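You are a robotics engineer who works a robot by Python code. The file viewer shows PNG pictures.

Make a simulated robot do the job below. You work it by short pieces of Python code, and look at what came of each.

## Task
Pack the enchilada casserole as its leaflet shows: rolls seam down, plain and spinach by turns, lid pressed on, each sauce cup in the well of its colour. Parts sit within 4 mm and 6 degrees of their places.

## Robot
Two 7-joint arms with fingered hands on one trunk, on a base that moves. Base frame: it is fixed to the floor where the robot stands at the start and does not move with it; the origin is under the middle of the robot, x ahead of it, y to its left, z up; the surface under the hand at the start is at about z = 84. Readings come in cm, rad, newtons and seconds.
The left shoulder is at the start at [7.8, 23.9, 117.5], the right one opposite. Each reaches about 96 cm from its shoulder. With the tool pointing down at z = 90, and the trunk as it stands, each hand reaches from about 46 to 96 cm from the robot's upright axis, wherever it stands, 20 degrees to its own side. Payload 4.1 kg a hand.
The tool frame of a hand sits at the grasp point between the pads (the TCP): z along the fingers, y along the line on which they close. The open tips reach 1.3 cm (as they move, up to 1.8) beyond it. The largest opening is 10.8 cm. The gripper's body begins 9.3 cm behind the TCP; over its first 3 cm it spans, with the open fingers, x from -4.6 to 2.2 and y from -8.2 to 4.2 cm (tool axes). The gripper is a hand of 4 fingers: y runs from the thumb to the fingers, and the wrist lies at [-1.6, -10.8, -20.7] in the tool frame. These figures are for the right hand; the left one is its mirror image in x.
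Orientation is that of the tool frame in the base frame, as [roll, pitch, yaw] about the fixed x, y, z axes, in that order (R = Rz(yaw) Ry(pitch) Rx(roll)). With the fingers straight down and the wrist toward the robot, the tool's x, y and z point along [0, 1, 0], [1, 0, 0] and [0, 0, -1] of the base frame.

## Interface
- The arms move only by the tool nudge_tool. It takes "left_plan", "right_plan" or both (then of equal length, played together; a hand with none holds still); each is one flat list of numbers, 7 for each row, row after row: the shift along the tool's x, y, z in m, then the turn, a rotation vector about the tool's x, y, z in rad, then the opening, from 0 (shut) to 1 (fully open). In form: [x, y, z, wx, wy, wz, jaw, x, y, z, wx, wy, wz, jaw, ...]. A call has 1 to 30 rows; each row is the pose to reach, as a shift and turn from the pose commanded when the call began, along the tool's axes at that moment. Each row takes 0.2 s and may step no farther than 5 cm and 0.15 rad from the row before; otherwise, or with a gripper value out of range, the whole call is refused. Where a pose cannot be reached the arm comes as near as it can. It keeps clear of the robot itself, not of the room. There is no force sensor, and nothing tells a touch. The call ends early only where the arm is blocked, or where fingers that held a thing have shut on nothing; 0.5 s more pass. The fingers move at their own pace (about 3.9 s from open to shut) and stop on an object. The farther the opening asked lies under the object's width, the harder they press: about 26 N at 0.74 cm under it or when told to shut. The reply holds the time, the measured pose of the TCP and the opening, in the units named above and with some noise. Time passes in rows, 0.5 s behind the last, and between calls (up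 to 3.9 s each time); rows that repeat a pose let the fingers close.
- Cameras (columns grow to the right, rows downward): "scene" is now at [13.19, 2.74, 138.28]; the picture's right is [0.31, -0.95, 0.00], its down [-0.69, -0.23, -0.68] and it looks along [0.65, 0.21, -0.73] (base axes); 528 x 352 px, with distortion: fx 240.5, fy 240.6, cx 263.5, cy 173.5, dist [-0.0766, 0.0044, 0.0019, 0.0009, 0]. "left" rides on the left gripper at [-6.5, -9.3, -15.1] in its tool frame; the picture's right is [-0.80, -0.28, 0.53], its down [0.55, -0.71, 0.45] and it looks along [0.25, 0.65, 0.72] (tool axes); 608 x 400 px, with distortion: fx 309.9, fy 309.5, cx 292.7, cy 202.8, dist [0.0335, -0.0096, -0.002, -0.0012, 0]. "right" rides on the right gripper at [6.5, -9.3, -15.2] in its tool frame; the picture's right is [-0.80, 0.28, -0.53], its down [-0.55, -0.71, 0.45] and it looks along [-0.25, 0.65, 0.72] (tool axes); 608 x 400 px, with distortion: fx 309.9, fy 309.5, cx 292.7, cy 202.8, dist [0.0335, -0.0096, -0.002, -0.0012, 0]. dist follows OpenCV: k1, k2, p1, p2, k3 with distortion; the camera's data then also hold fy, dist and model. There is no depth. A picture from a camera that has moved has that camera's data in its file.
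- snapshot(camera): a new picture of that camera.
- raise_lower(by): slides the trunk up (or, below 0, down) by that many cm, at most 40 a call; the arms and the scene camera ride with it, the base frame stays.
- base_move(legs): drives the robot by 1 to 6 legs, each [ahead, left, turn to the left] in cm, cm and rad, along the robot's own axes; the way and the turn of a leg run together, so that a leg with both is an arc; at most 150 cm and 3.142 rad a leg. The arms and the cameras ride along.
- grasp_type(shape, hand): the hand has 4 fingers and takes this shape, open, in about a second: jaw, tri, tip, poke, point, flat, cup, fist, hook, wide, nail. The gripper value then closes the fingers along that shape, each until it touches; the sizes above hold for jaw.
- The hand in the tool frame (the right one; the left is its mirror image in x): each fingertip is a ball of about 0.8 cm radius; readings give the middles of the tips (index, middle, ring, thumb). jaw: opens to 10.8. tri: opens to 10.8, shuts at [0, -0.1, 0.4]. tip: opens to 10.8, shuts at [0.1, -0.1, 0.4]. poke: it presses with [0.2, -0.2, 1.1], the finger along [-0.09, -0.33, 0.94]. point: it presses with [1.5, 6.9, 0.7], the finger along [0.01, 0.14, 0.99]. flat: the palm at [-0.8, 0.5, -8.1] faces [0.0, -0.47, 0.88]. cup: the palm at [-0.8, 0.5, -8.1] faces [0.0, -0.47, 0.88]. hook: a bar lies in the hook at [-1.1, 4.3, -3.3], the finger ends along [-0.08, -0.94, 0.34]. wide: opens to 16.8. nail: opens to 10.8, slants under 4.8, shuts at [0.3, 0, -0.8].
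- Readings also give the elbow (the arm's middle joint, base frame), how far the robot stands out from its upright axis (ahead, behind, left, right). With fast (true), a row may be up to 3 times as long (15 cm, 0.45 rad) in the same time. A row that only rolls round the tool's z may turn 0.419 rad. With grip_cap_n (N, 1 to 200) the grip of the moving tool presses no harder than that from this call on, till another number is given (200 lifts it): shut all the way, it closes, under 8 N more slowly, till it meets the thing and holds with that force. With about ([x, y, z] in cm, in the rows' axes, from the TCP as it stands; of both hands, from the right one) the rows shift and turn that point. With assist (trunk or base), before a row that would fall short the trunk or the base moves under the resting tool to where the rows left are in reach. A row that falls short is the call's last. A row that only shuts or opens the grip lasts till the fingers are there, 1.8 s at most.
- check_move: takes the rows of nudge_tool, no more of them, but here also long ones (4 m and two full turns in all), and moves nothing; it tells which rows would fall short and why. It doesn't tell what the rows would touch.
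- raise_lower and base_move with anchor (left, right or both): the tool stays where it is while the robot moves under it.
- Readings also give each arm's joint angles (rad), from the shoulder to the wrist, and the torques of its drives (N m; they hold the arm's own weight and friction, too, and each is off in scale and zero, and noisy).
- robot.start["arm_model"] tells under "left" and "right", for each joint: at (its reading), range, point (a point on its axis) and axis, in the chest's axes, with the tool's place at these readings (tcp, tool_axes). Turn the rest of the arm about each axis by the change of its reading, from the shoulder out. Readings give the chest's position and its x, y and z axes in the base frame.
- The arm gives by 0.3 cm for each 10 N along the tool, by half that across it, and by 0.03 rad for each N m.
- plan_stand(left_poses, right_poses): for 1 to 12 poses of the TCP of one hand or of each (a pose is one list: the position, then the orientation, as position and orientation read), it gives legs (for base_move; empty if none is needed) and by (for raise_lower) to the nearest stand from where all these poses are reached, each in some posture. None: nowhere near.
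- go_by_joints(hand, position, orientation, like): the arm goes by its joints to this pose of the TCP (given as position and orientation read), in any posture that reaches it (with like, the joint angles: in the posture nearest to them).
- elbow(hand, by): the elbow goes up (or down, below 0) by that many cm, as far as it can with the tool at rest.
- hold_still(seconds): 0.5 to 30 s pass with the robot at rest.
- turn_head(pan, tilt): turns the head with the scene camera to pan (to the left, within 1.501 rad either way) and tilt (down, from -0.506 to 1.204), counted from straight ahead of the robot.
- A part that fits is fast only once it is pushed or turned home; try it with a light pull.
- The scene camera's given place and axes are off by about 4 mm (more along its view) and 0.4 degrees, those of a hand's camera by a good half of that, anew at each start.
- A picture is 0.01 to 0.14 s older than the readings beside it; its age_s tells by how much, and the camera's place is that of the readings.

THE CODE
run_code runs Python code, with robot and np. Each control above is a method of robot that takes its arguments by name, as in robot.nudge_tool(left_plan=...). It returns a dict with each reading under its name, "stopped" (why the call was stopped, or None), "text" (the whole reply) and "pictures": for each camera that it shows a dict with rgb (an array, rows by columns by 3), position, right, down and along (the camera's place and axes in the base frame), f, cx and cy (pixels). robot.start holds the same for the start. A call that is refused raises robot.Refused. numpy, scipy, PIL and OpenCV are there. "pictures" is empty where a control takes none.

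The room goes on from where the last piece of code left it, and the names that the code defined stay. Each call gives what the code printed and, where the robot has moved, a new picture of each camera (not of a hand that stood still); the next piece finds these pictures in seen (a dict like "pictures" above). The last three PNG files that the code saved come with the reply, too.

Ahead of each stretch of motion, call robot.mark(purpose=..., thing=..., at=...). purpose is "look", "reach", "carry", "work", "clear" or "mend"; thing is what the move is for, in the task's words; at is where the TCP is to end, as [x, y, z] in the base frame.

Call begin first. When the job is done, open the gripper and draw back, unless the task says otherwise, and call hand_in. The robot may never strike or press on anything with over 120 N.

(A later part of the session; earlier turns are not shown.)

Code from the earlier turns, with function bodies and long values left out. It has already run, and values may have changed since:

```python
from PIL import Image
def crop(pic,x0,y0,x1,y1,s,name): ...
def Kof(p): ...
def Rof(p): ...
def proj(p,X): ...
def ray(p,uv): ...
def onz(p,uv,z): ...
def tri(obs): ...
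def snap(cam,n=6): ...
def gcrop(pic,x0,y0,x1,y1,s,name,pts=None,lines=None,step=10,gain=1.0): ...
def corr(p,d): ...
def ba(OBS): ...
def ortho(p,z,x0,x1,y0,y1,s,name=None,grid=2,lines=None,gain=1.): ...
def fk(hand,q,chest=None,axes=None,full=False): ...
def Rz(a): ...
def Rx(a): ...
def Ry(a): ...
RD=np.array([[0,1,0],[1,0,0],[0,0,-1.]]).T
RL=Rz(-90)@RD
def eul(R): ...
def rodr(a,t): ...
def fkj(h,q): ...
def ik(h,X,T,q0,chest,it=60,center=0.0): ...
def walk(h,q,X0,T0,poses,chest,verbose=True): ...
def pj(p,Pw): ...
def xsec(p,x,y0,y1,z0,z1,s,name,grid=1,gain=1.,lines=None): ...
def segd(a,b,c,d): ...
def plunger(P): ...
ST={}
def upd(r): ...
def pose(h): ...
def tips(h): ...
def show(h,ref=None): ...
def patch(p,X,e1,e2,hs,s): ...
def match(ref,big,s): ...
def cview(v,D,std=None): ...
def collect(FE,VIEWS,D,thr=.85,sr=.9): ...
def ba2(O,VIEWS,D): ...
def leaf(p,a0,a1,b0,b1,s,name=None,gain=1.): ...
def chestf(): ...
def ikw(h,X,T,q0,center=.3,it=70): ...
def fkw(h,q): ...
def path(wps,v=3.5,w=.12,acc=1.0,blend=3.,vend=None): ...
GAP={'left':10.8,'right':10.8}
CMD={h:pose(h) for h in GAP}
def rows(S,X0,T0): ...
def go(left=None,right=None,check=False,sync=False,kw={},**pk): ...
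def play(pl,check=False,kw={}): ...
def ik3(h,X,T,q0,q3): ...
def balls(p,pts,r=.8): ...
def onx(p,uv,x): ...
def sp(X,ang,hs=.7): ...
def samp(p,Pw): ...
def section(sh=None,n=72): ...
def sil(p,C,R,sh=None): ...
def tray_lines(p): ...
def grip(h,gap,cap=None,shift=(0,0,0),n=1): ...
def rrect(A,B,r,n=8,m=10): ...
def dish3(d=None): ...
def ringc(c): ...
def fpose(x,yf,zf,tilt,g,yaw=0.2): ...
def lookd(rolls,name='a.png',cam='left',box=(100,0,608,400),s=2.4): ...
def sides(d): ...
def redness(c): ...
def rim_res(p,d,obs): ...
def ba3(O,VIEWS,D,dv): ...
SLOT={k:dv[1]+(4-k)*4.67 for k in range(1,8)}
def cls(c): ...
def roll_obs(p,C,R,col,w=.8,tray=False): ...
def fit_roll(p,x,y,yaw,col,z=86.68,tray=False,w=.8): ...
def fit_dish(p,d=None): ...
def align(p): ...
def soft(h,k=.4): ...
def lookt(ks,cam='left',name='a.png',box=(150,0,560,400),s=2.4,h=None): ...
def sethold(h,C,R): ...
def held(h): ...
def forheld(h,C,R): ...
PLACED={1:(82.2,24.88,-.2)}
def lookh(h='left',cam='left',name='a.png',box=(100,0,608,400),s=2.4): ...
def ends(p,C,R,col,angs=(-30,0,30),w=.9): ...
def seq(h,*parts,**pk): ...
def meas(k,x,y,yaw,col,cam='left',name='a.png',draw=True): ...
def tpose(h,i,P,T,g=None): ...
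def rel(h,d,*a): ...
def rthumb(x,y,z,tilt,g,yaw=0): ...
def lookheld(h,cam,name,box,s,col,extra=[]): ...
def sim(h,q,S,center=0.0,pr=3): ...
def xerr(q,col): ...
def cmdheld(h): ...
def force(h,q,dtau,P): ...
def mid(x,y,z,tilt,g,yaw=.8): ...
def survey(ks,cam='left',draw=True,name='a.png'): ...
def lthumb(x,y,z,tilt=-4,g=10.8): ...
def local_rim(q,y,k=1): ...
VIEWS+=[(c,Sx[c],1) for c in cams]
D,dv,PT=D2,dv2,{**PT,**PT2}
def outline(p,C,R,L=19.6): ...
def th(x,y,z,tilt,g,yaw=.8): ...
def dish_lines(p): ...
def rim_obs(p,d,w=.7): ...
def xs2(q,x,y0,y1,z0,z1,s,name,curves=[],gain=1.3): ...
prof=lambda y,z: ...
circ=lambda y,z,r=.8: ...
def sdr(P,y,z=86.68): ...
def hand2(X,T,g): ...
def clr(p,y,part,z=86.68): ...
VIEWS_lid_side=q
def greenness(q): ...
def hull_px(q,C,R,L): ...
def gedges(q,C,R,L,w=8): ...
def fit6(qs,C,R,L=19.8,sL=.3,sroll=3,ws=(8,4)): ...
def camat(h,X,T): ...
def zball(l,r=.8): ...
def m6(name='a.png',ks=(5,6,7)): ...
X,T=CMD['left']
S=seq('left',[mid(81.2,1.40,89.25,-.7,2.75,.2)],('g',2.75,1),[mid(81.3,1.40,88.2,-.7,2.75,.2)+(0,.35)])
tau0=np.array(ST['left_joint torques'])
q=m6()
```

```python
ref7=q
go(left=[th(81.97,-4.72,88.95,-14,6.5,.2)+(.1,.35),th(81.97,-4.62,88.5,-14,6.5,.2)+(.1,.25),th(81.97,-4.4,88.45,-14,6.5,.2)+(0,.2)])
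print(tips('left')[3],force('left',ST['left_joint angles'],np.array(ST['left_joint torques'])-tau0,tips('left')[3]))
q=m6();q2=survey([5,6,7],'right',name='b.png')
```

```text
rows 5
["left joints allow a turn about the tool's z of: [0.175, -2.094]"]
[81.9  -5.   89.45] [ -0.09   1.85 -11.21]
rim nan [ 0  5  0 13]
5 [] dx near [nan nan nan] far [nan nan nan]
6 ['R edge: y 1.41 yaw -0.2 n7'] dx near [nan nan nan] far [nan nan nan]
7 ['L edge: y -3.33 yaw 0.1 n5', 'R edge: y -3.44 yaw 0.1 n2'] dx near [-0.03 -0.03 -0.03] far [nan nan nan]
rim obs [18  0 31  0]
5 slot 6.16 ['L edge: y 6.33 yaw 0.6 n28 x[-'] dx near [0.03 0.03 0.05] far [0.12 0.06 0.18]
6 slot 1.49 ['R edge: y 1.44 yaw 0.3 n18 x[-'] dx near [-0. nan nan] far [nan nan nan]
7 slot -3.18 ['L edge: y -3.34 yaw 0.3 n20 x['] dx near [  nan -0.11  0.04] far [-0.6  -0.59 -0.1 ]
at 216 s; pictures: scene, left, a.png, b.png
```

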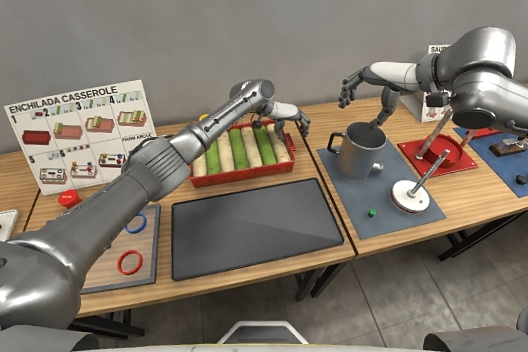

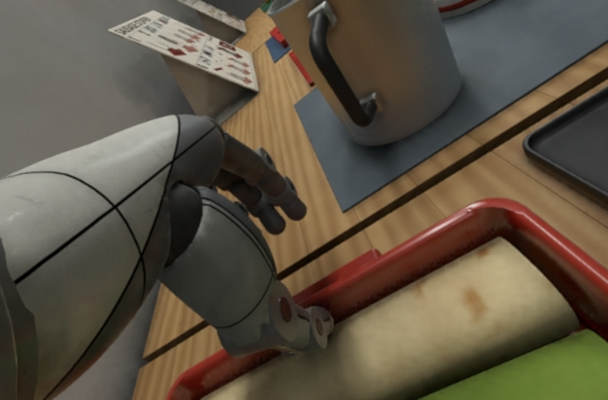

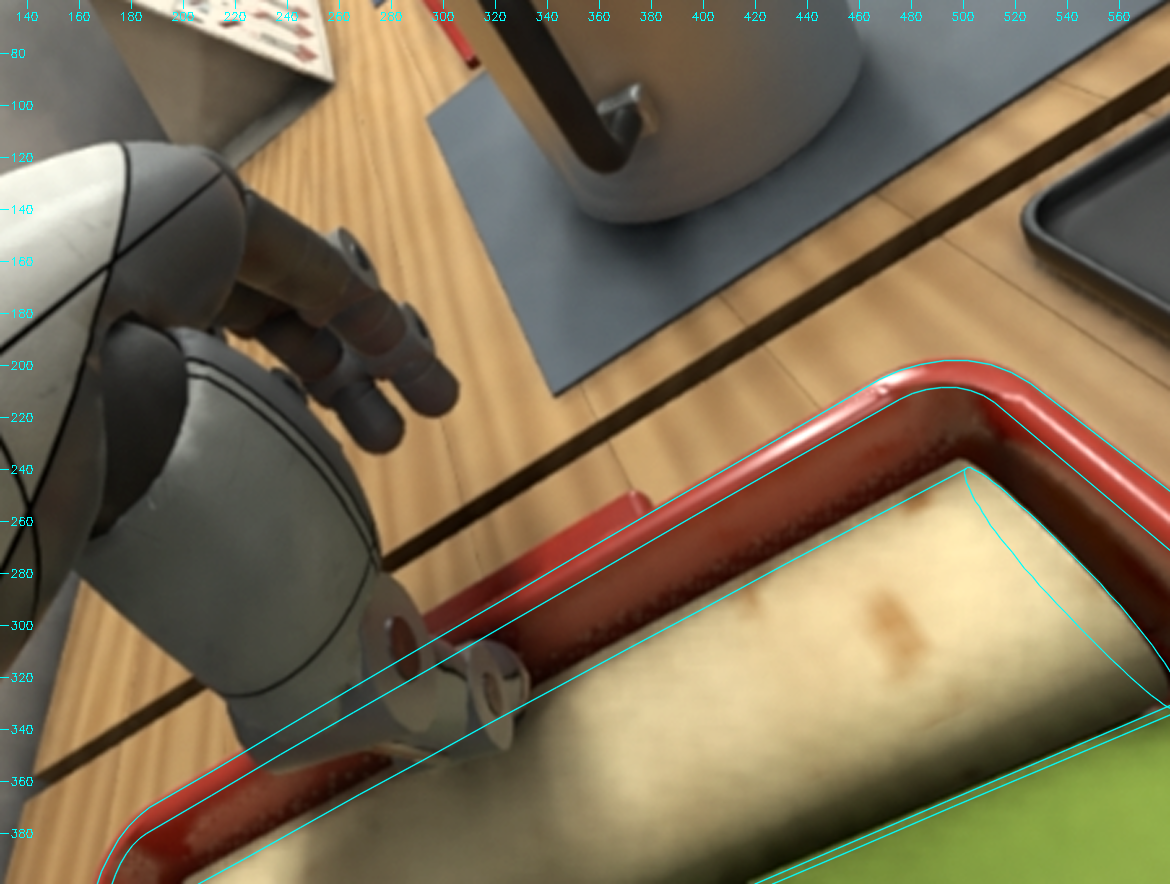

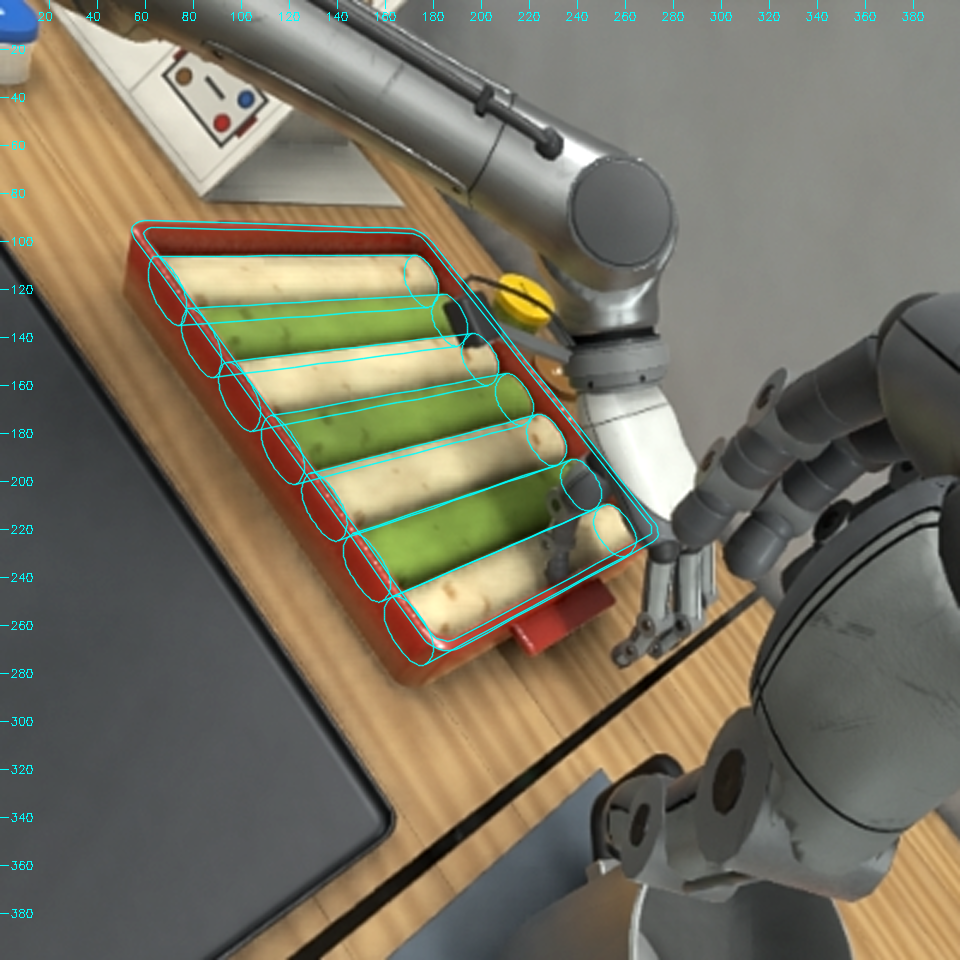

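```python
go(left=[th(82.0,-4.0,88.5,-14,6.5,.2)+(0,.2)])
print(tips('left')[3],force('left',ST['left_joint angles'],np.array(ST['left_joint torques'])-tau0,tips('left')[3]))
q=m6();q2=survey([5,6,7],'right',name='b.png')
```

```text
rows 3
["left joints allow a turn about the tool's z of: [0.175, -2.094]"]
[82.03 -4.53 89.2 ] [  0.49   6.01 -12.05]
rim nan [ 0  5  0 13]
5 [] dx near [nan nan nan] far [nan nan nan]
6 ['R edge: y 1.54 yaw -0.4 n9'] dx near [nan nan nan] far [nan nan nan]
7 ['L edge: y -3.23 yaw -0.4 n', 'R edge: y -3.07 yaw -0.2 n'] dx near [  nan -0.04 -0.06] far [nan nan nan]
rim obs [20  0 31  0]
5 slot 6.16 ['L edge: y 6.33 yaw 0.6 n30 x[-'] dx near [0.03 0.02 0.05] far [0.1  0.08 0.18]
6 slot 1.49 ['L edge: y 1.74 yaw -0.6 n5 x[-', 'R edge: y 1.84 yaw -0.2 n8 x[-'] dx near [-0.   -0.05  0.02] far [nan nan nan]
7 slot -3.18 [] dx near [  nan -0.11  0.04] far [-0.48 -0.55  0.08]
at 217 s; pictures: scene, left, a.png, b.png
```

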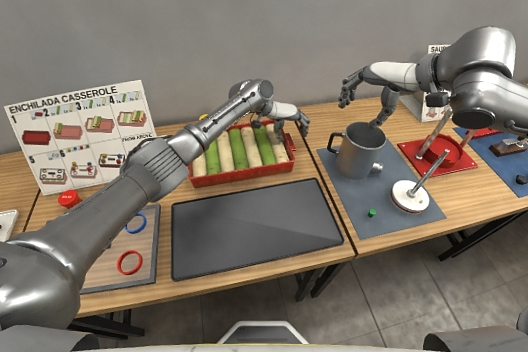

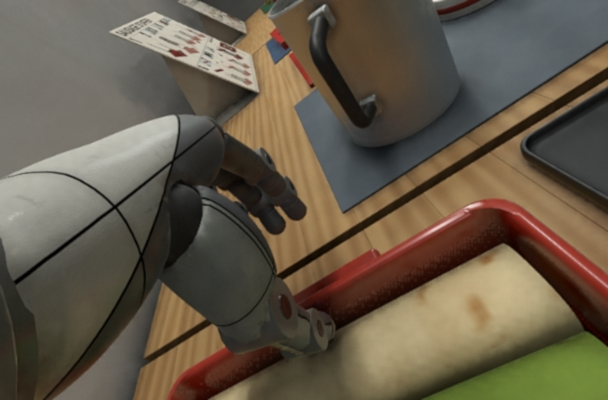

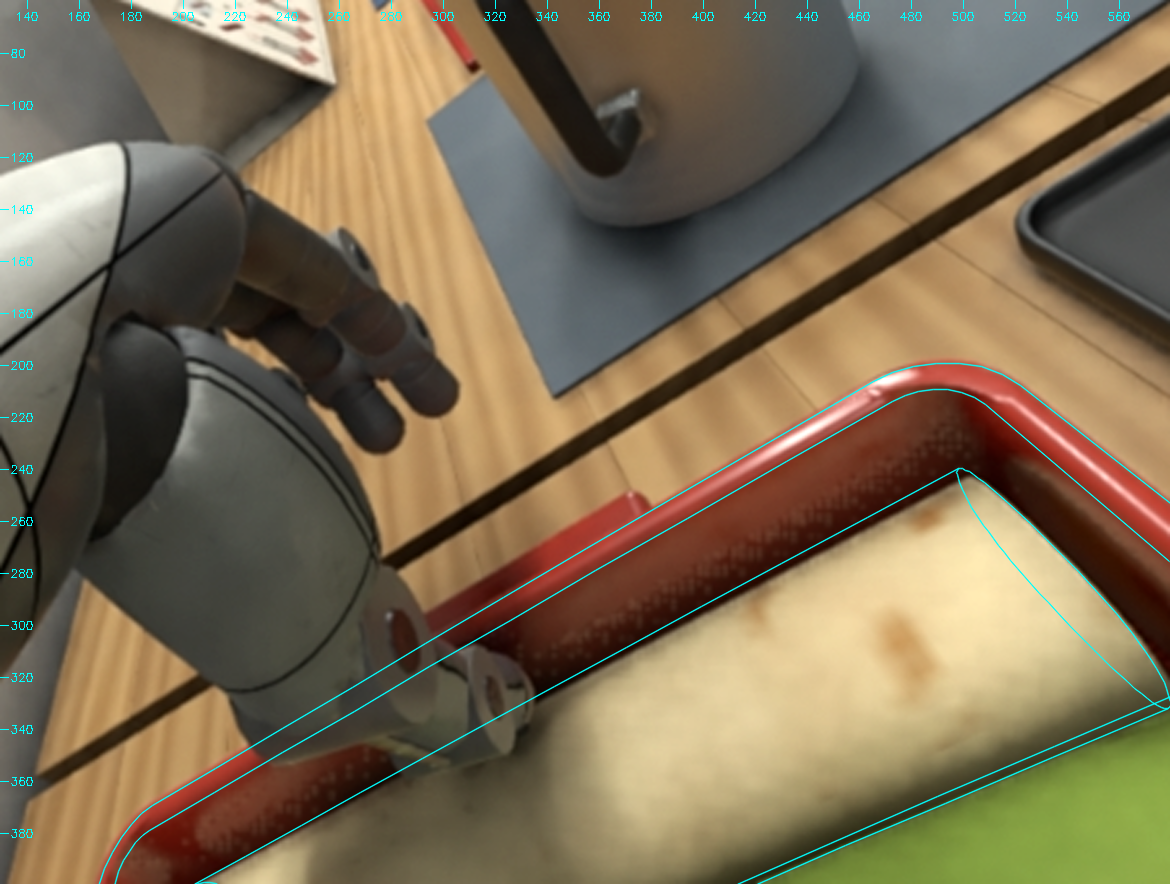

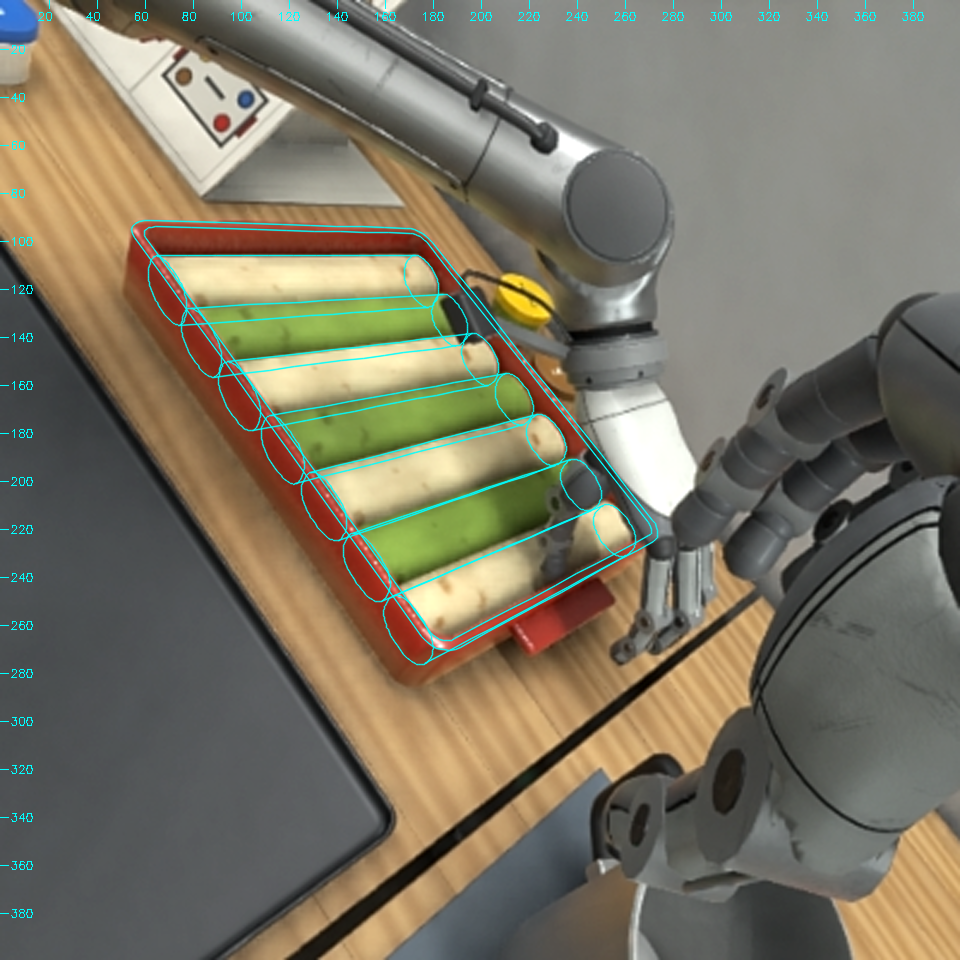

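```python
gcrop(VIEWS_lid_side,250,0,440,110,6,'a.png',step=10,gain=1.5)
print({k:(np.round(v['position']),v['rgb'].shape) if isinstance(v,dict) else type(v) for k,v in VIEWS.items()} if isinstance(VIEWS,dict) else [(type(v),) for v in VIEWS])
Pn=np.array([[72.2,SLOT[k],88.5] for k in range(1,8)]);Pf=Pn+[19.8,0,0]
for X,T in [((79,10,101),Rz(10)@Rx(0)@RL),((77,16,103),Rz(20)@Rx(5)@RL),((75,22,104),Rz(30)@Rx(5)@RL),((79,20,104),Rz(15)@Rx(10)@RL)]:
    c=camat('left',X,T);print(X,np.round(proj(c,Pn[[0,3,6]])).tolist(),np.round(proj(c,Pf[[0,3,6]])).tolist())
print(np.round(RD,2),np.round(Rz(90)@RL,2))
```

```text
[(<class 'tuple'>,), (<class 'tuple'>,), (<class 'tuple'>,), (<class 'tuple'>,), (<class 'tuple'>,), (<class 'tuple'>,), (<class 'tuple'>,), (<class 'tuple'>,), (<class 'tuple'>,), (<class 'tuple'>,), (<class 'tuple'>,), (<class 'tuple'>,), (<class 'tuple'>,), (<class 'tuple'>,), (<class 'tuple'>,), (<class 'tuple'>,), (<class 'tuple'>,), (<class 'tuple'>,), (<class 'tuple'>,)]
(79, 10, 101) [[580.0, 555.0], [456.0, 292.0], [395.0, 165.0]] [[268.0, 561.0], [256.0, 354.0], [249.0, 236.0]]
(77, 16, 103) [[455.0, 413.0], [414.0, 238.0], [388.0, 127.0]] [[245.0, 407.0], [250.0, 272.0], [253.0, 177.0]]
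(75, 22, 104) [[407.0, 336.0], [404.0, 195.0], [402.0, 92.0]] [[239.0, 317.0], [257.0, 211.0], [271.0, 129.0]]
(79, 20, 104) [[462.0, 328.0], [409.0, 186.0], [374.0, 89.0]] [[267.0, 360.0], [255.0, 240.0], [246.0, 151.0]]
[[ 0.  1.  0.]
 [ 1.  0.  0.]
 [ 0.  0. -1.]] [[ 0.  1.  0.]
 [ 1.  0.  0.]
 [ 0.  0. -1.]]
at 217 s; pictures: a.png
```

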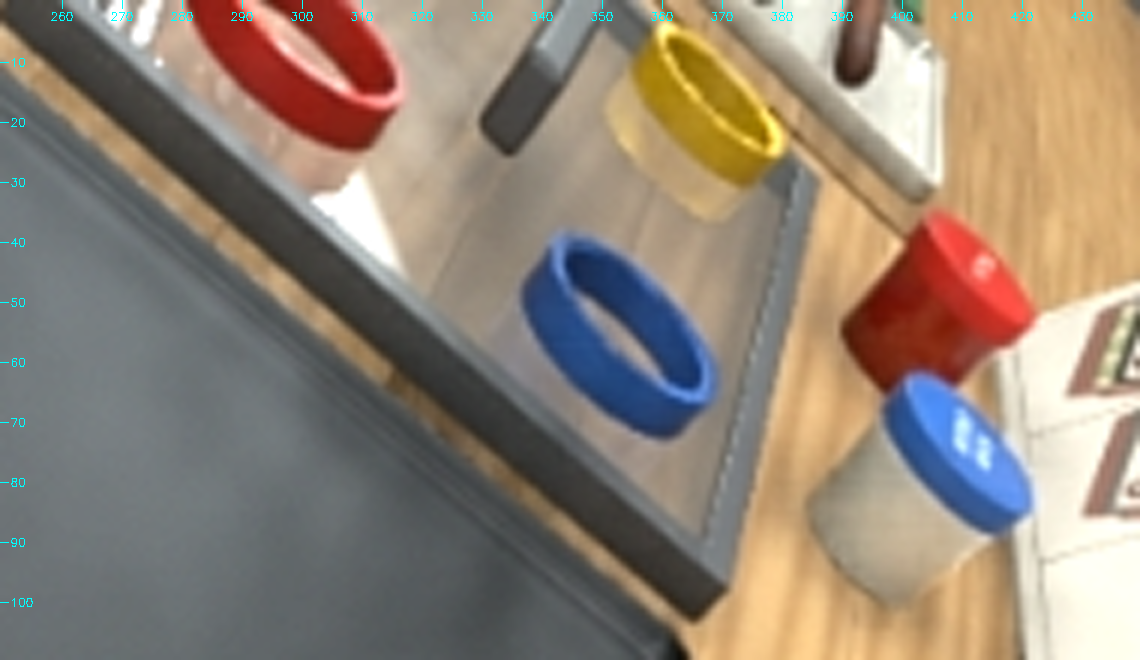

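```python
robot.mark(purpose='reach',thing='lid handle',at=[55.15,55.1,87.3])
W=[th(82.0,-4.45,89.7,-14,6.5,.2)+(.3,.6),th(81.8,-4,93,-11,6.5,1)+(2,2.),(np.array([75,22,103.5]),Rz(32)@Rx(5)@RL,5.0)]
S=path([(*CMD['left'],GAP['left'])]+W);ql_,_,_=sim('left',ST['left_joint angles'],S,0,0)
print(sim('left',ql_,path([S[-1],((58,50,95),Rz(80)@RL,4.,4),((55.15,55.1,91),Rz(88.7)@RL,3.6,1),((55.15,55.1,87.3),Rz(88.7)@RL,3.2)]),0,3))
play({'left':S});show('left')
PLACED[7]=(82.08,-3.15,0);PLACED[6]=(82.22,1.52,0)
q=survey([1,2,3,4,5,6,7],'left',name='a.png');print([local_rim(q,SLOT[k]) for k in range(1,8)])
q2=survey([1,2,3,4,5,6,7],'right',name='b.png');q3=survey([1,2,3,4,5,6,7],'scene',name='c.png')
```

```text
[ 74.66  22.56 103.33] e 0.0 mg 0.46 [ 0.75  0.84 -0.58  2.06  1.09 -1.43  0.27] elbow [ 52.99  57.33 112.41] pl 72
   [ 70.93  28.71 101.46] e 0.0 mg 0.27 [ 0.55  0.96 -0.51  2.25  0.97 -1.41  0.45] elbow [ 47.44  63.16 111.  ] pl 76
   [65.82 37.12 98.91] e 0.0 mg 0.09 [ 0.21  1.08 -0.35  2.43  0.8  -1.35  0.64] elbow [ 37.97  69.71 110.61] pl 82
   [60.71 45.54 96.36] e 1.3 mg 0.02 [-0.2   1.13 -0.14  2.49  0.62 -1.26  0.77] elbow [ 26.71  73.6  111.36] pl 84
   [56.37 52.91 92.72] e 0.2 mg 0.02 [-0.53  1.04  0.02  2.49  0.45 -1.15  0.82] elbow [ 16.62  73.64 111.37] pl 84
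   [55.17 55.07 90.38] e 0.0 mg 0.06 [-0.59  0.98  0.03  2.45  0.39 -1.1   0.82] elbow [ 13.79  72.67 110.44] pl 84
   [55.15 55.1  87.3 ] e 0.0 mg 0.12 [-0.57  0.93 -0.03  2.39  0.33 -1.05  0.79] elbow [ 13.21  71.52 108.69] pl 84
(array([-0.57,  0.93, -0.03,  2.39,  0.33, -1.05,  0.79]), np.float64(71.7), np.float64(104.0))
rows 18
["left joints allow a turn about the tool's z of: [3.316, -2.443]"]
left t 221.5 X [ 75.12  21.95 103.64] rot [ 5.07  1.38 31.78] gap 5.12 
  q [0.787, 0.848, -0.611, 2.037, 1.112, -1.415, 0.26] elbow [53.71, 57.81, 112.85] 
  tau [18.66, 9.06, 10.0, 2.62, -0.94, 0.87, 0.13] chest [10.94, 17.76, 127.99] 
  tips [[-0.86, 3.35, 0.39], [0.85, 3.28, 0.4], [2.8, 3.37, 0.02], [0.34, -3.32, 0.26]]
rim obs [13  0  6 20]
1 slot 24.84 ['R edge: y 24.82 yaw 0.4 n24 x['] dx near [-0.07 -0.07 -0.42] far [nan nan nan]
2 slot 20.17 ['L edge: y 20.28 yaw 0.3 n22 x[', 'R edge: y 20.23 yaw -2.0 n5 x['] dx near [-0.34 -0.35 -0.36] far [nan nan nan]
3 slot 15.50 ['R edge: y 15.57 yaw 0.4 n22 x['] dx near [-0.32 -0.33 -0.34] far [-0.69   nan   nan]
4 slot 10.83 ['L edge: y 10.70 yaw 0.4 n21 x[', 'R edge: y 11.00 yaw 0.3 n5 x[-'] dx near [-0.05 -0.07 -0.04] far [nan nan nan]
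5 slot 6.16 ['R edge: y 6.34 yaw 0.3 n33 x[-'] dx near [ 0.   -0.03 -0.  ] far [nan nan nan]
6 slot 1.49 ['R edge: y 1.77 yaw 0.3 n25 x[-'] dx near [  nan -0.13 -0.13] far [ nan  nan 0.03]
7 slot -3.18 ['R edge: y -2.97 yaw 0.0 n35 x['] dx near [  nan -0.22 -0.23] far [  nan -0.03  0.07]
[nan, nan, nan, nan, nan, nan, nan]
rim obs [49  0 32  0]
1 slot 24.84 ['L edge: y 24.71 yaw 0.0 n35 x['] dx near [0.06 0.01  nan] far [0.02 0.03 0.17]
2 slot 20.17 ['L edge: y 20.29 yaw -0.1 n12 x'] dx near [ 0.08 -0.07   nan] far [nan nan nan]
3 slot 15.50 ['L edge: y 15.54 yaw 0.5 n31 x['] dx near [ 0.04 -0.06  0.08] far [-0.16 -0.26 -0.08]
4 slot 10.83 ['L edge: y 11.10 yaw 0.5 n13 x['] dx near [0.06 0.01  nan] far [nan nan nan]
5 slot 6.16 ['L edge: y 6.36 yaw 0.5 n28 x[-'] dx near [0.07 0.1  0.08] far [0.08 0.06 0.19]
6 slot 1.49 ['L edge: y 1.94 yaw 0.4 n9 x[-7', 'R edge: y 1.96 yaw 0.3 n16 x[-'] dx near [0.05  nan  nan] far [nan nan nan]
7 slot -3.18 ['L edge: y -2.83 yaw 0.5 n33 x['] dx near [  nan -0.1   0.07] far [-0.26 -0.13  0.03]
rim obs [52  0  9 10]
1 slot 24.84 ['L edge: y 24.74 yaw 0.8 n5 x[-', 'R edge: y 24.70 yaw 1.0 n7 x[-'] dx near [nan nan nan] far [nan nan nan]
2 slot 20.17 ['L edge: y 20.15 yaw 0.9 n7 x[-'] dx near [nan nan nan] far [  nan -0.38   nan]
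3 slot 15.50 ['L edge: y 15.65 yaw 0.6 n6 x[-', 'R edge: y 15.51 yaw 0.8 n9 x[-'] dx near [nan nan nan] far [  nan -0.34   nan]
4 slot 10.83 ['L edge: y 10.98 yaw 0.6 n7 x[-', 'R edge: y 10.84 yaw 0.7 n7 x[-'] dx near [nan nan nan] far [nan nan nan]
5 slot 6.16 ['L edge: y 6.32 yaw 0.1 n6 x[-2', 'R edge: y 6.28 yaw 0.2 n8 x[-8'] dx near [nan nan nan] far [nan nan nan]
6 slot 1.49 ['L edge: y 1.66 yaw 0.5 n8 x[-5'] dx near [nan nan nan] far [nan nan nan]
7 slot -3.18 ['R edge: y -2.82 yaw 0.4 n18 x['] dx near [nan nan nan] far [  nan -0.43   nan]
at 222 s; pictures: scene, left, a.png, b.png, c.png
```

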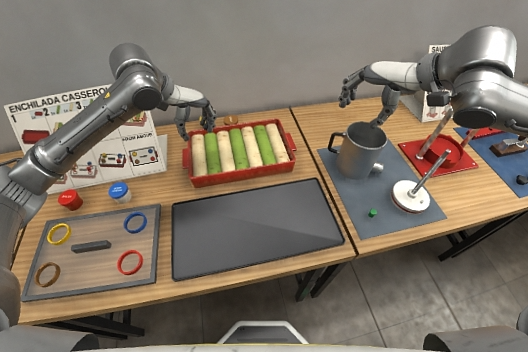

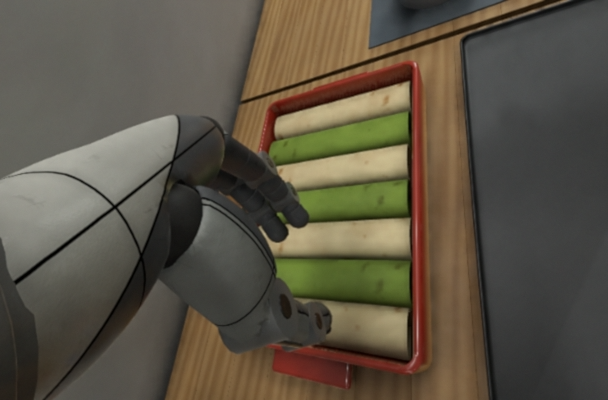

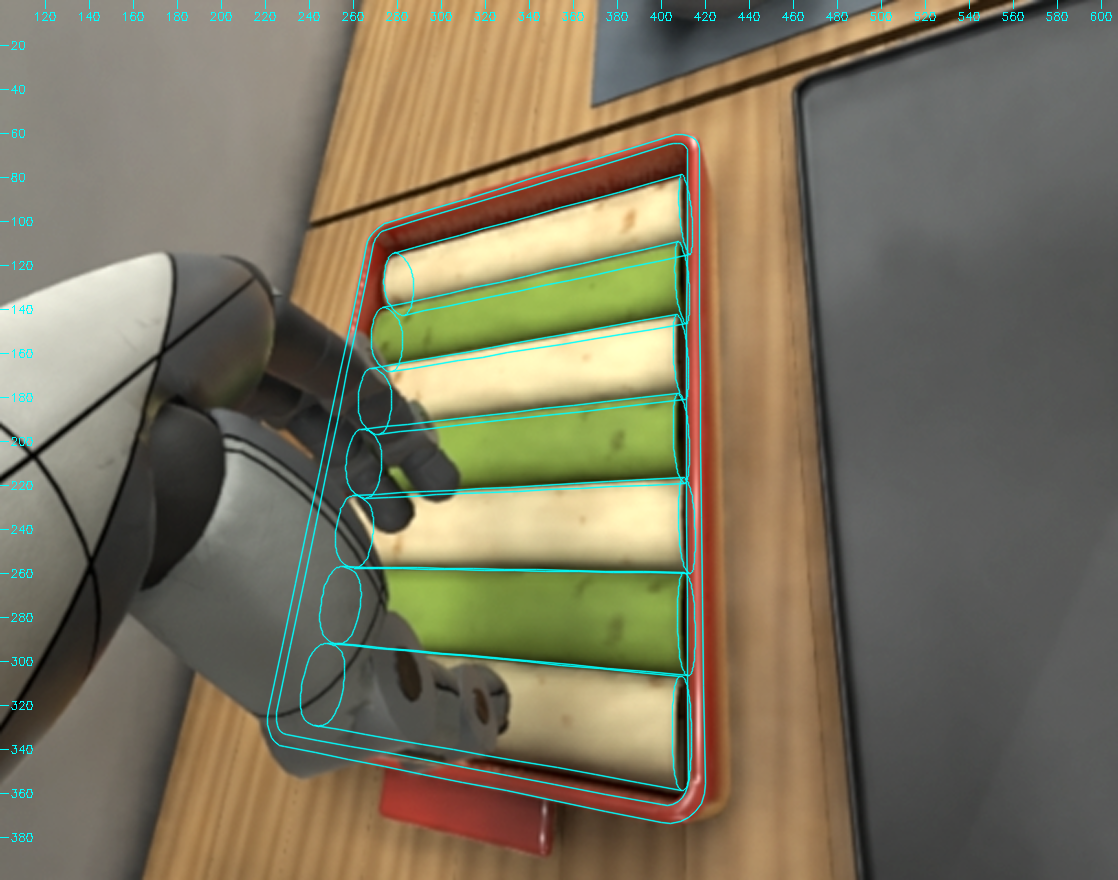

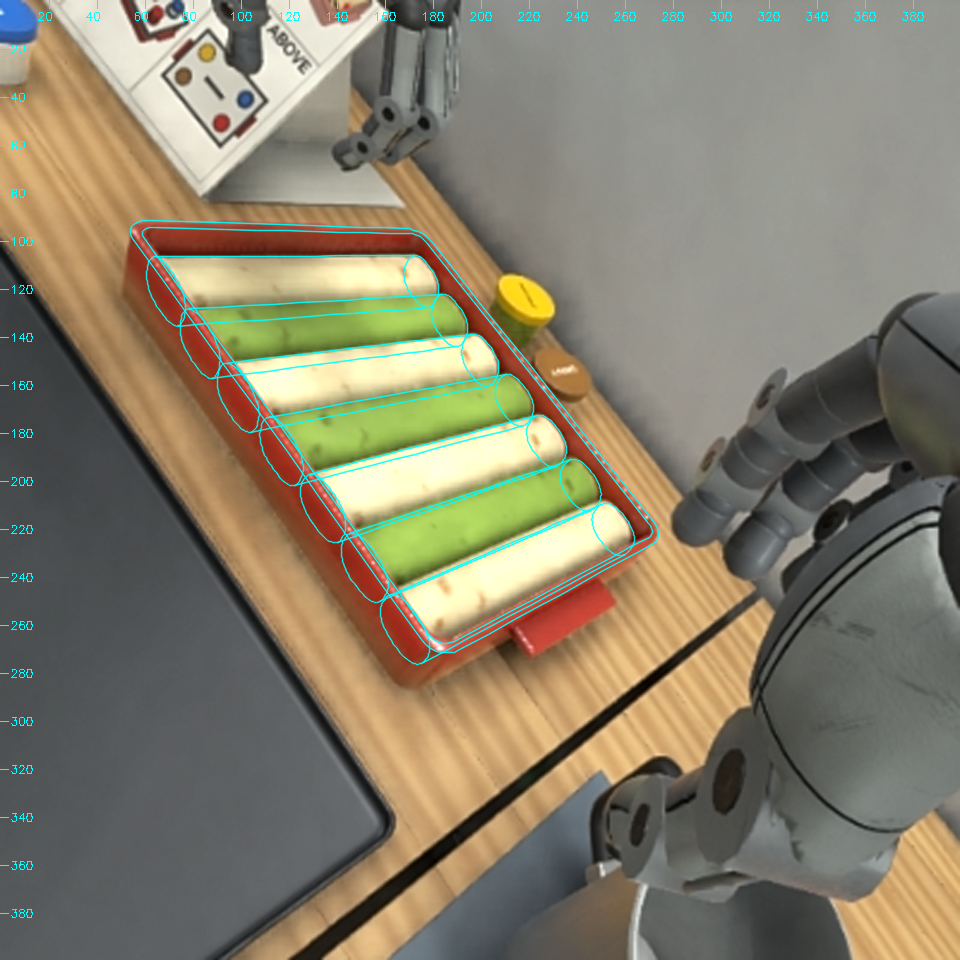

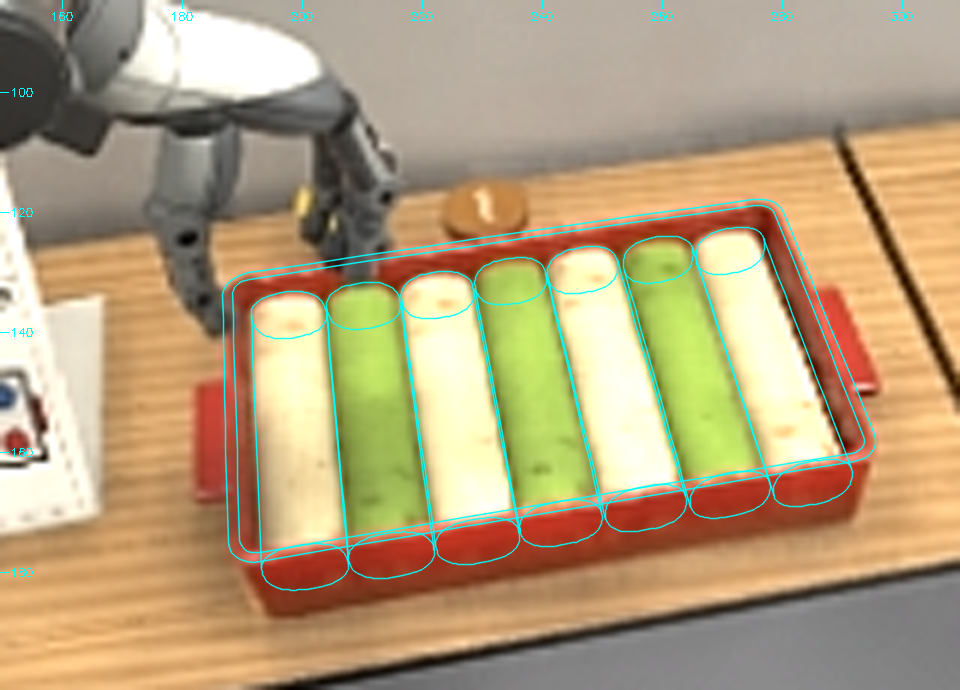

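```python
PLACED[7]=(82.08,-2.85,.3);PLACED[6]=(82.2,1.75,.3);PLACED[5]=(82.25,6.34,.4)
q0=corr(snap('left',12),D['left']);print(q0['position'],q['position'])
L=lambda q:dish_lines(q)[:2]
gcrop(q0,380,50,440,220,6,'a.png',step=10,gain=1.6,lines=L(q0))
ortho(q0,88.56,68,76,-8,30,32,'b.png',grid=1,gain=1.7)
ortho(q0,89.6,68,76,-8,30,32,'c.png',grid=1,gain=1.7)
a=np.array(Image.open('b.png'));b=np.array(Image.open('c.png'));Image.fromarray(np.r_[a,b]).save('b.png')
gcrop(q0,380,210,440,380,6,'c.png',step=10,gain=1.6,lines=L(q0))
for k in range(1,8):
    x,y,yaw=PLACED[k];xt=dv[0]-np.radians(dv[2])*(y-dv[1]);e=ends(q0,(xt,y,86.68),Rz(yaw),1 if k%2 else 2);print(k,e[0]+9.91,e[1]-9.91,[s[:24] for s in fit_roll(q0,xt,y,yaw,1 if k%2 else 2,w=.6)])
```

```text
[ 65.51  25.67 119.52] [ 65.41  25.79 119.69]
1 [ 0.03  0.01 -0.33] [nan nan nan] ['R edge: y 24.71 yaw 0.4 ']
2 [-0.24 -0.26 -0.27] [nan nan nan] ['L edge: y 20.17 yaw 0.4 ']
3 [-0.22 -0.23 -0.25] [nan nan nan] ['R edge: y 15.50 yaw 0.4 ']
4 [0.05 0.02 0.05] [nan nan nan] ['L edge: y 10.62 yaw 0.4 ', 'R edge: y 10.95 yaw 0.3 ']
5 [0.11 0.06 0.1 ] [nan nan nan] ['R edge: y 6.32 yaw 0.3 n']
6 [ 0.04 -0.03 -0.03] [nan nan nan] ['R edge: y 1.77 yaw 0.4 n']
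7 [-0.12 -0.12 -0.15] [ nan 0.01 0.  ] ['R edge: y -2.93 yaw 0.2 ']
at 222 s; pictures: a.png, b.png, c.png
```

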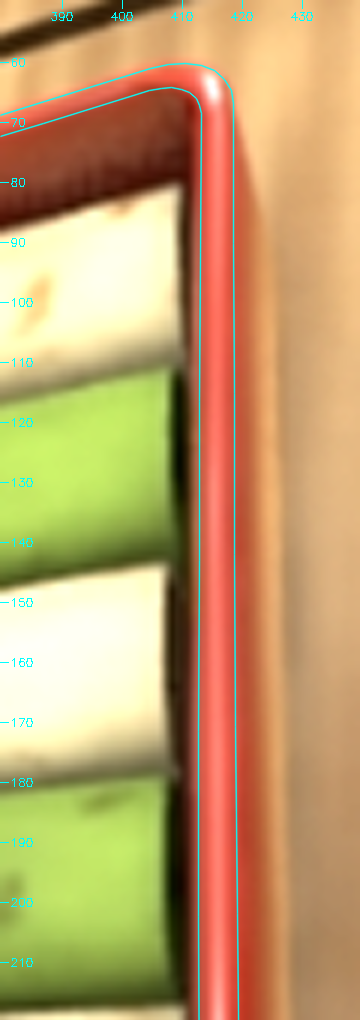

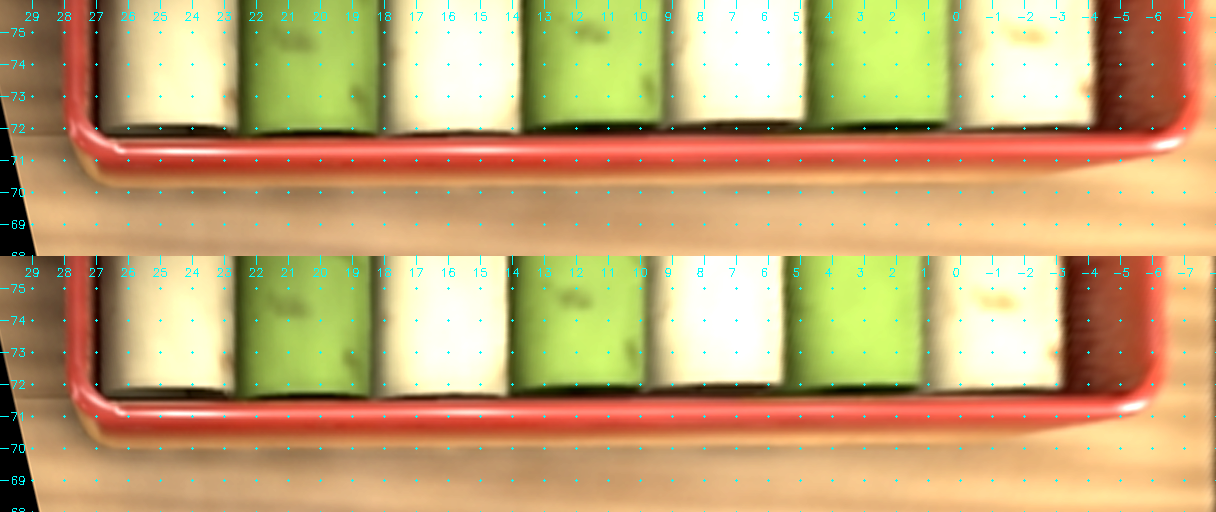

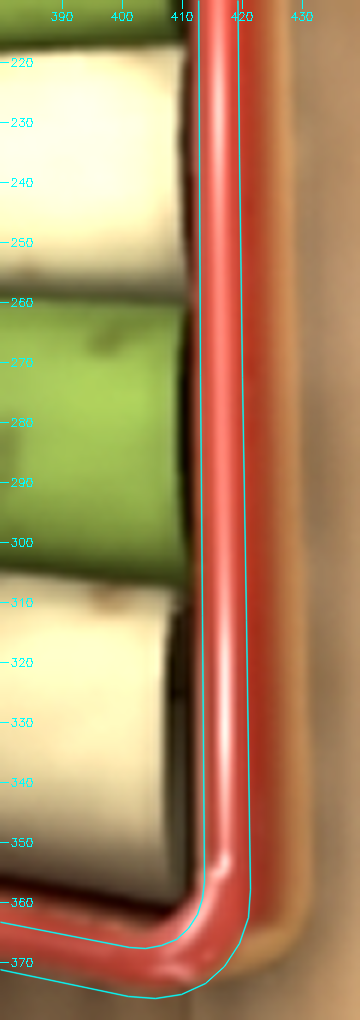

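```python
LIDV=[align(corr(snap('scene',12),D['scene']))]
robot.mark(purpose='mend',thing='sixth and seventh rolls, ease them 2.5 mm to the right',at=[81.8,.4,89.8])
go(left=[th(82.1,4.6,92,-14,5.0,.2)+(2.5,),th(82.1,4.15,88.72,-14,5.0,.2)+(.1,1.2),th(82.1,3.7,88.72,-14,5.0,.2)+(0,.2)])
print(tips('left')[3],ST['left_joint torques'])
q=m6();q2=survey([5,6,7],'right',name='b.png');q3=survey([5,6,7],'scene',draw=False)
```

```text
rows 14
["left joints allow a turn about the tool's z of: [0.524, -2.967]"]
[82.22  3.81 88.65] [24.42, 4.21, 7.47, 5.35, 0.04, 0.94, 0.15]
rim 0.01 [14 22  0 16]
5 ['L edge: y 6.15 yaw 0.4 n5 ', 'R edge: y 6.30 yaw 0.3 n26'] dx near [0.18 0.19 0.18] far [nan nan nan]
6 ['R edge: y 1.72 yaw 0.2 n22'] dx near [0.11 0.11 0.09] far [ nan 0.06 0.07]
7 ['R edge: y -2.92 yaw 0.2 n1'] dx near [-0.04 -0.05 -0.04] far [  nan   nan -0.02]
rim obs [16  0 28  0]
5 slot 6.16 ['L edge: y 6.38 yaw 0.4 n20 x[-'] dx near [0.07 0.06 0.06] far [-0.73   nan   nan]
6 slot 1.49 ['L edge: y 1.90 yaw -0.3 n10 x[', 'R edge: y 1.99 yaw 0.2 n20 x[-'] dx near [nan nan nan] far [nan nan nan]
7 slot -3.18 ['L edge: y -2.80 yaw 0.4 n20 x['] dx near [  nan -0.07  0.06] far [-0.01 -0.07   nan]
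rim obs [10  0  4  0]
5 slot 6.16 ['L edge: y 6.34 yaw 0.8 n7 x[-6'] dx near [nan nan nan] far [  nan -0.11   nan]
6 slot 1.49 [] dx near [nan nan nan] far [-0.08 -0.03   nan]
7 slot -3.18 ['R edge: y -2.86 yaw 0.3 n16 x['] dx near [nan nan nan] far [  nan   nan -0.53]
at 225 s; pictures: scene, left, a.png, b.png
```

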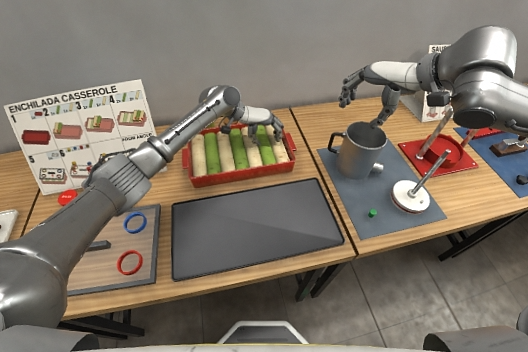

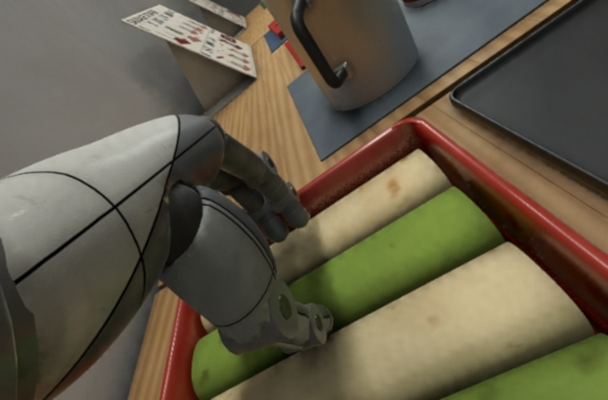

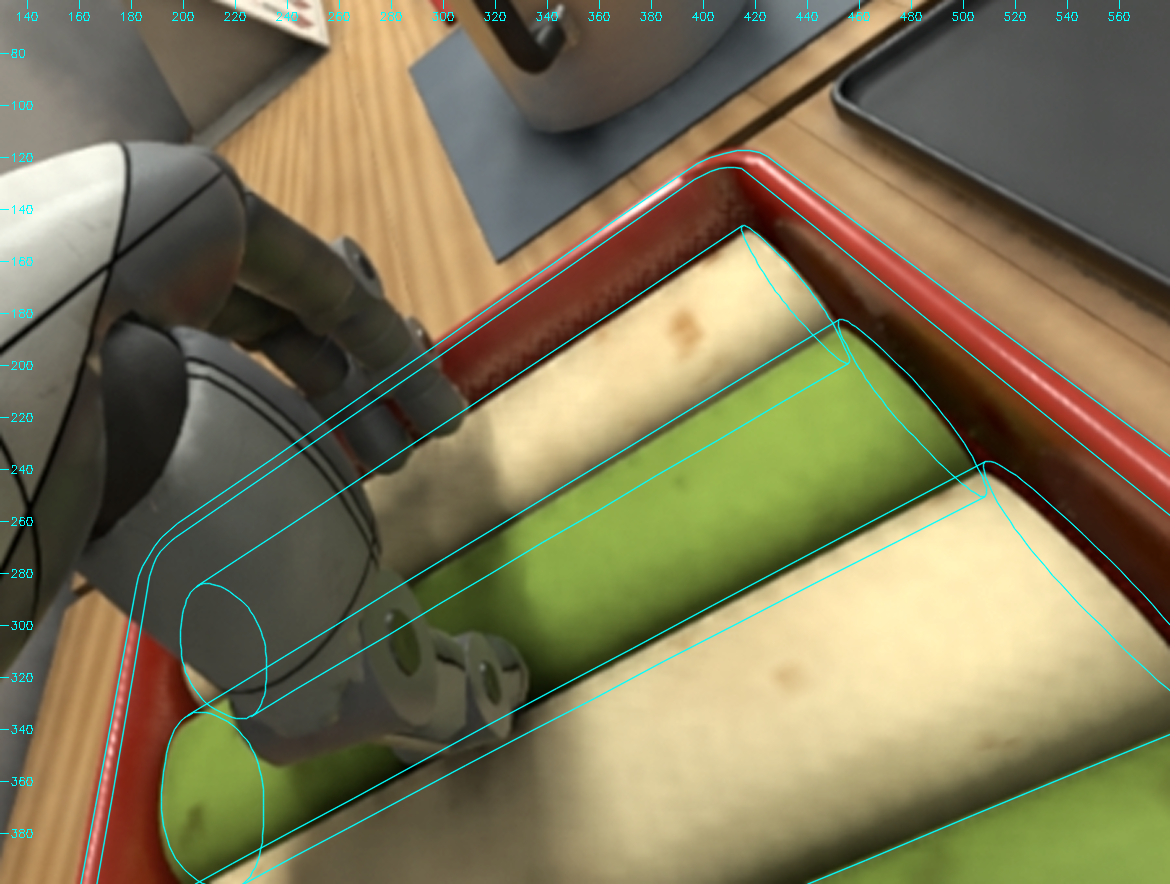

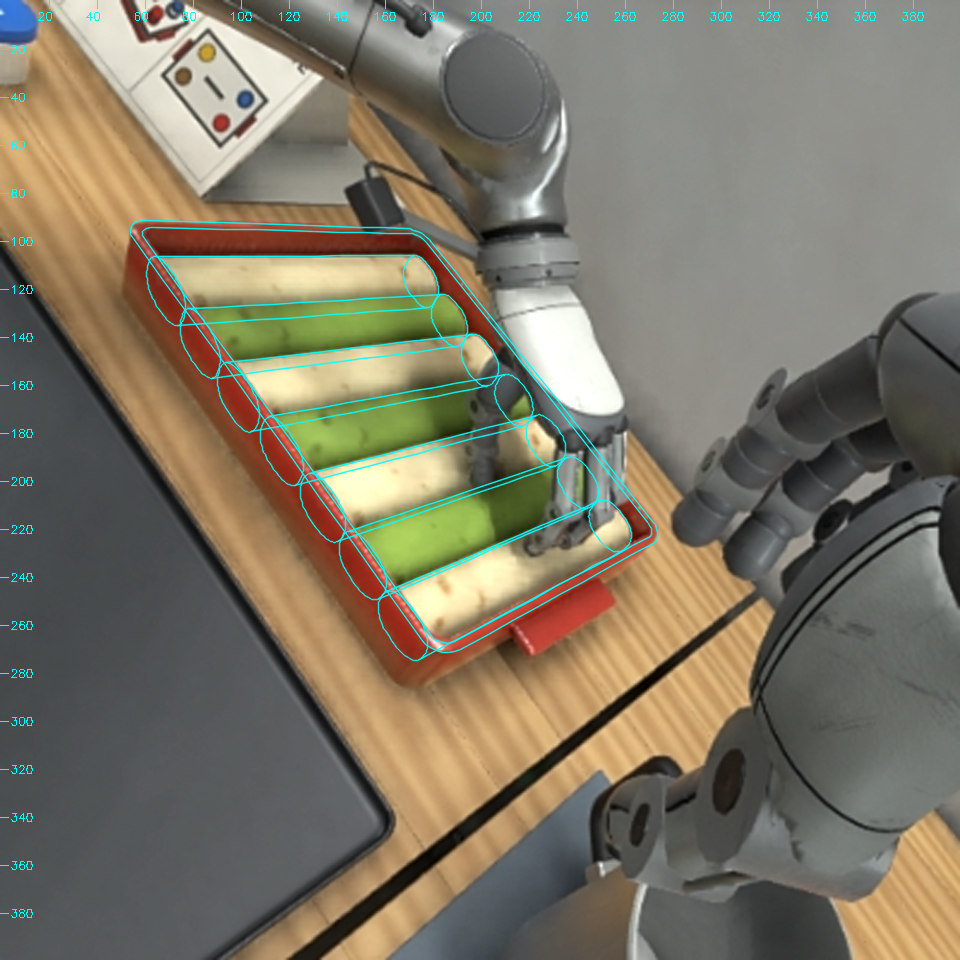

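```python
go(left=[th(82.08,3.37,88.68,-14,5.0,.2)+(0,.2)])
print(tips('left')[3],ST['left_joint torques'])
q=m6();q2=survey([5,6,7],'right',draw=False);q3=survey([5,6,7],'scene',draw=False)
```

```text
rows 2
["left joints allow a turn about the tool's z of: [0.524, -2.793]"]
[82.    3.55 88.75] [23.87, 4.56, 7.23, 5.99, 0.13, 0.88, 0.2]
rim 0.01 [14 22  0 16]
5 ['R edge: y 6.33 yaw 0.3 n26'] dx near [0.19 0.19 0.18] far [nan nan nan]
6 ['R edge: y 1.59 yaw 0.3 n22'] dx near [0.08 0.09 0.09] far [  nan  0.04 -0.01]
7 ['R edge: y -3.06 yaw 0.3 n1'] dx near [-0.07 -0.05 -0.03] far [  nan   nan -0.08]
rim obs [15  0 28  0]
5 slot 6.16 ['L edge: y 6.38 yaw 0.6 n19 x[-'] dx near [0.06 0.06 0.07] far [-0.71   nan   nan]
6 slot 1.49 ['R edge: y 1.79 yaw 0.5 n20 x[-'] dx near [nan nan nan] far [nan nan nan]
7 slot -3.18 ['L edge: y -2.95 yaw 0.9 n20 x['] dx near [  nan -0.07  0.04] far [0.02  nan  nan]
rim obs [7 0 4 4]
5 slot 6.16 ['L edge: y 6.37 yaw 0.8 n7 x[-8', 'R edge: y 6.20 yaw -0.2 n6 x[-'] dx near [nan nan nan] far [nan nan nan]
6 slot 1.49 ['L edge: y 1.57 yaw -0.3 n5 x[-'] dx near [nan nan nan] far [-0.01 -0.27   nan]
7 slot -3.18 ['R edge: y -3.03 yaw -0.2 n17 x'] dx near [nan nan nan] far [ nan  nan -0.5]
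at 225 s; pictures: scene, left, a.png
```

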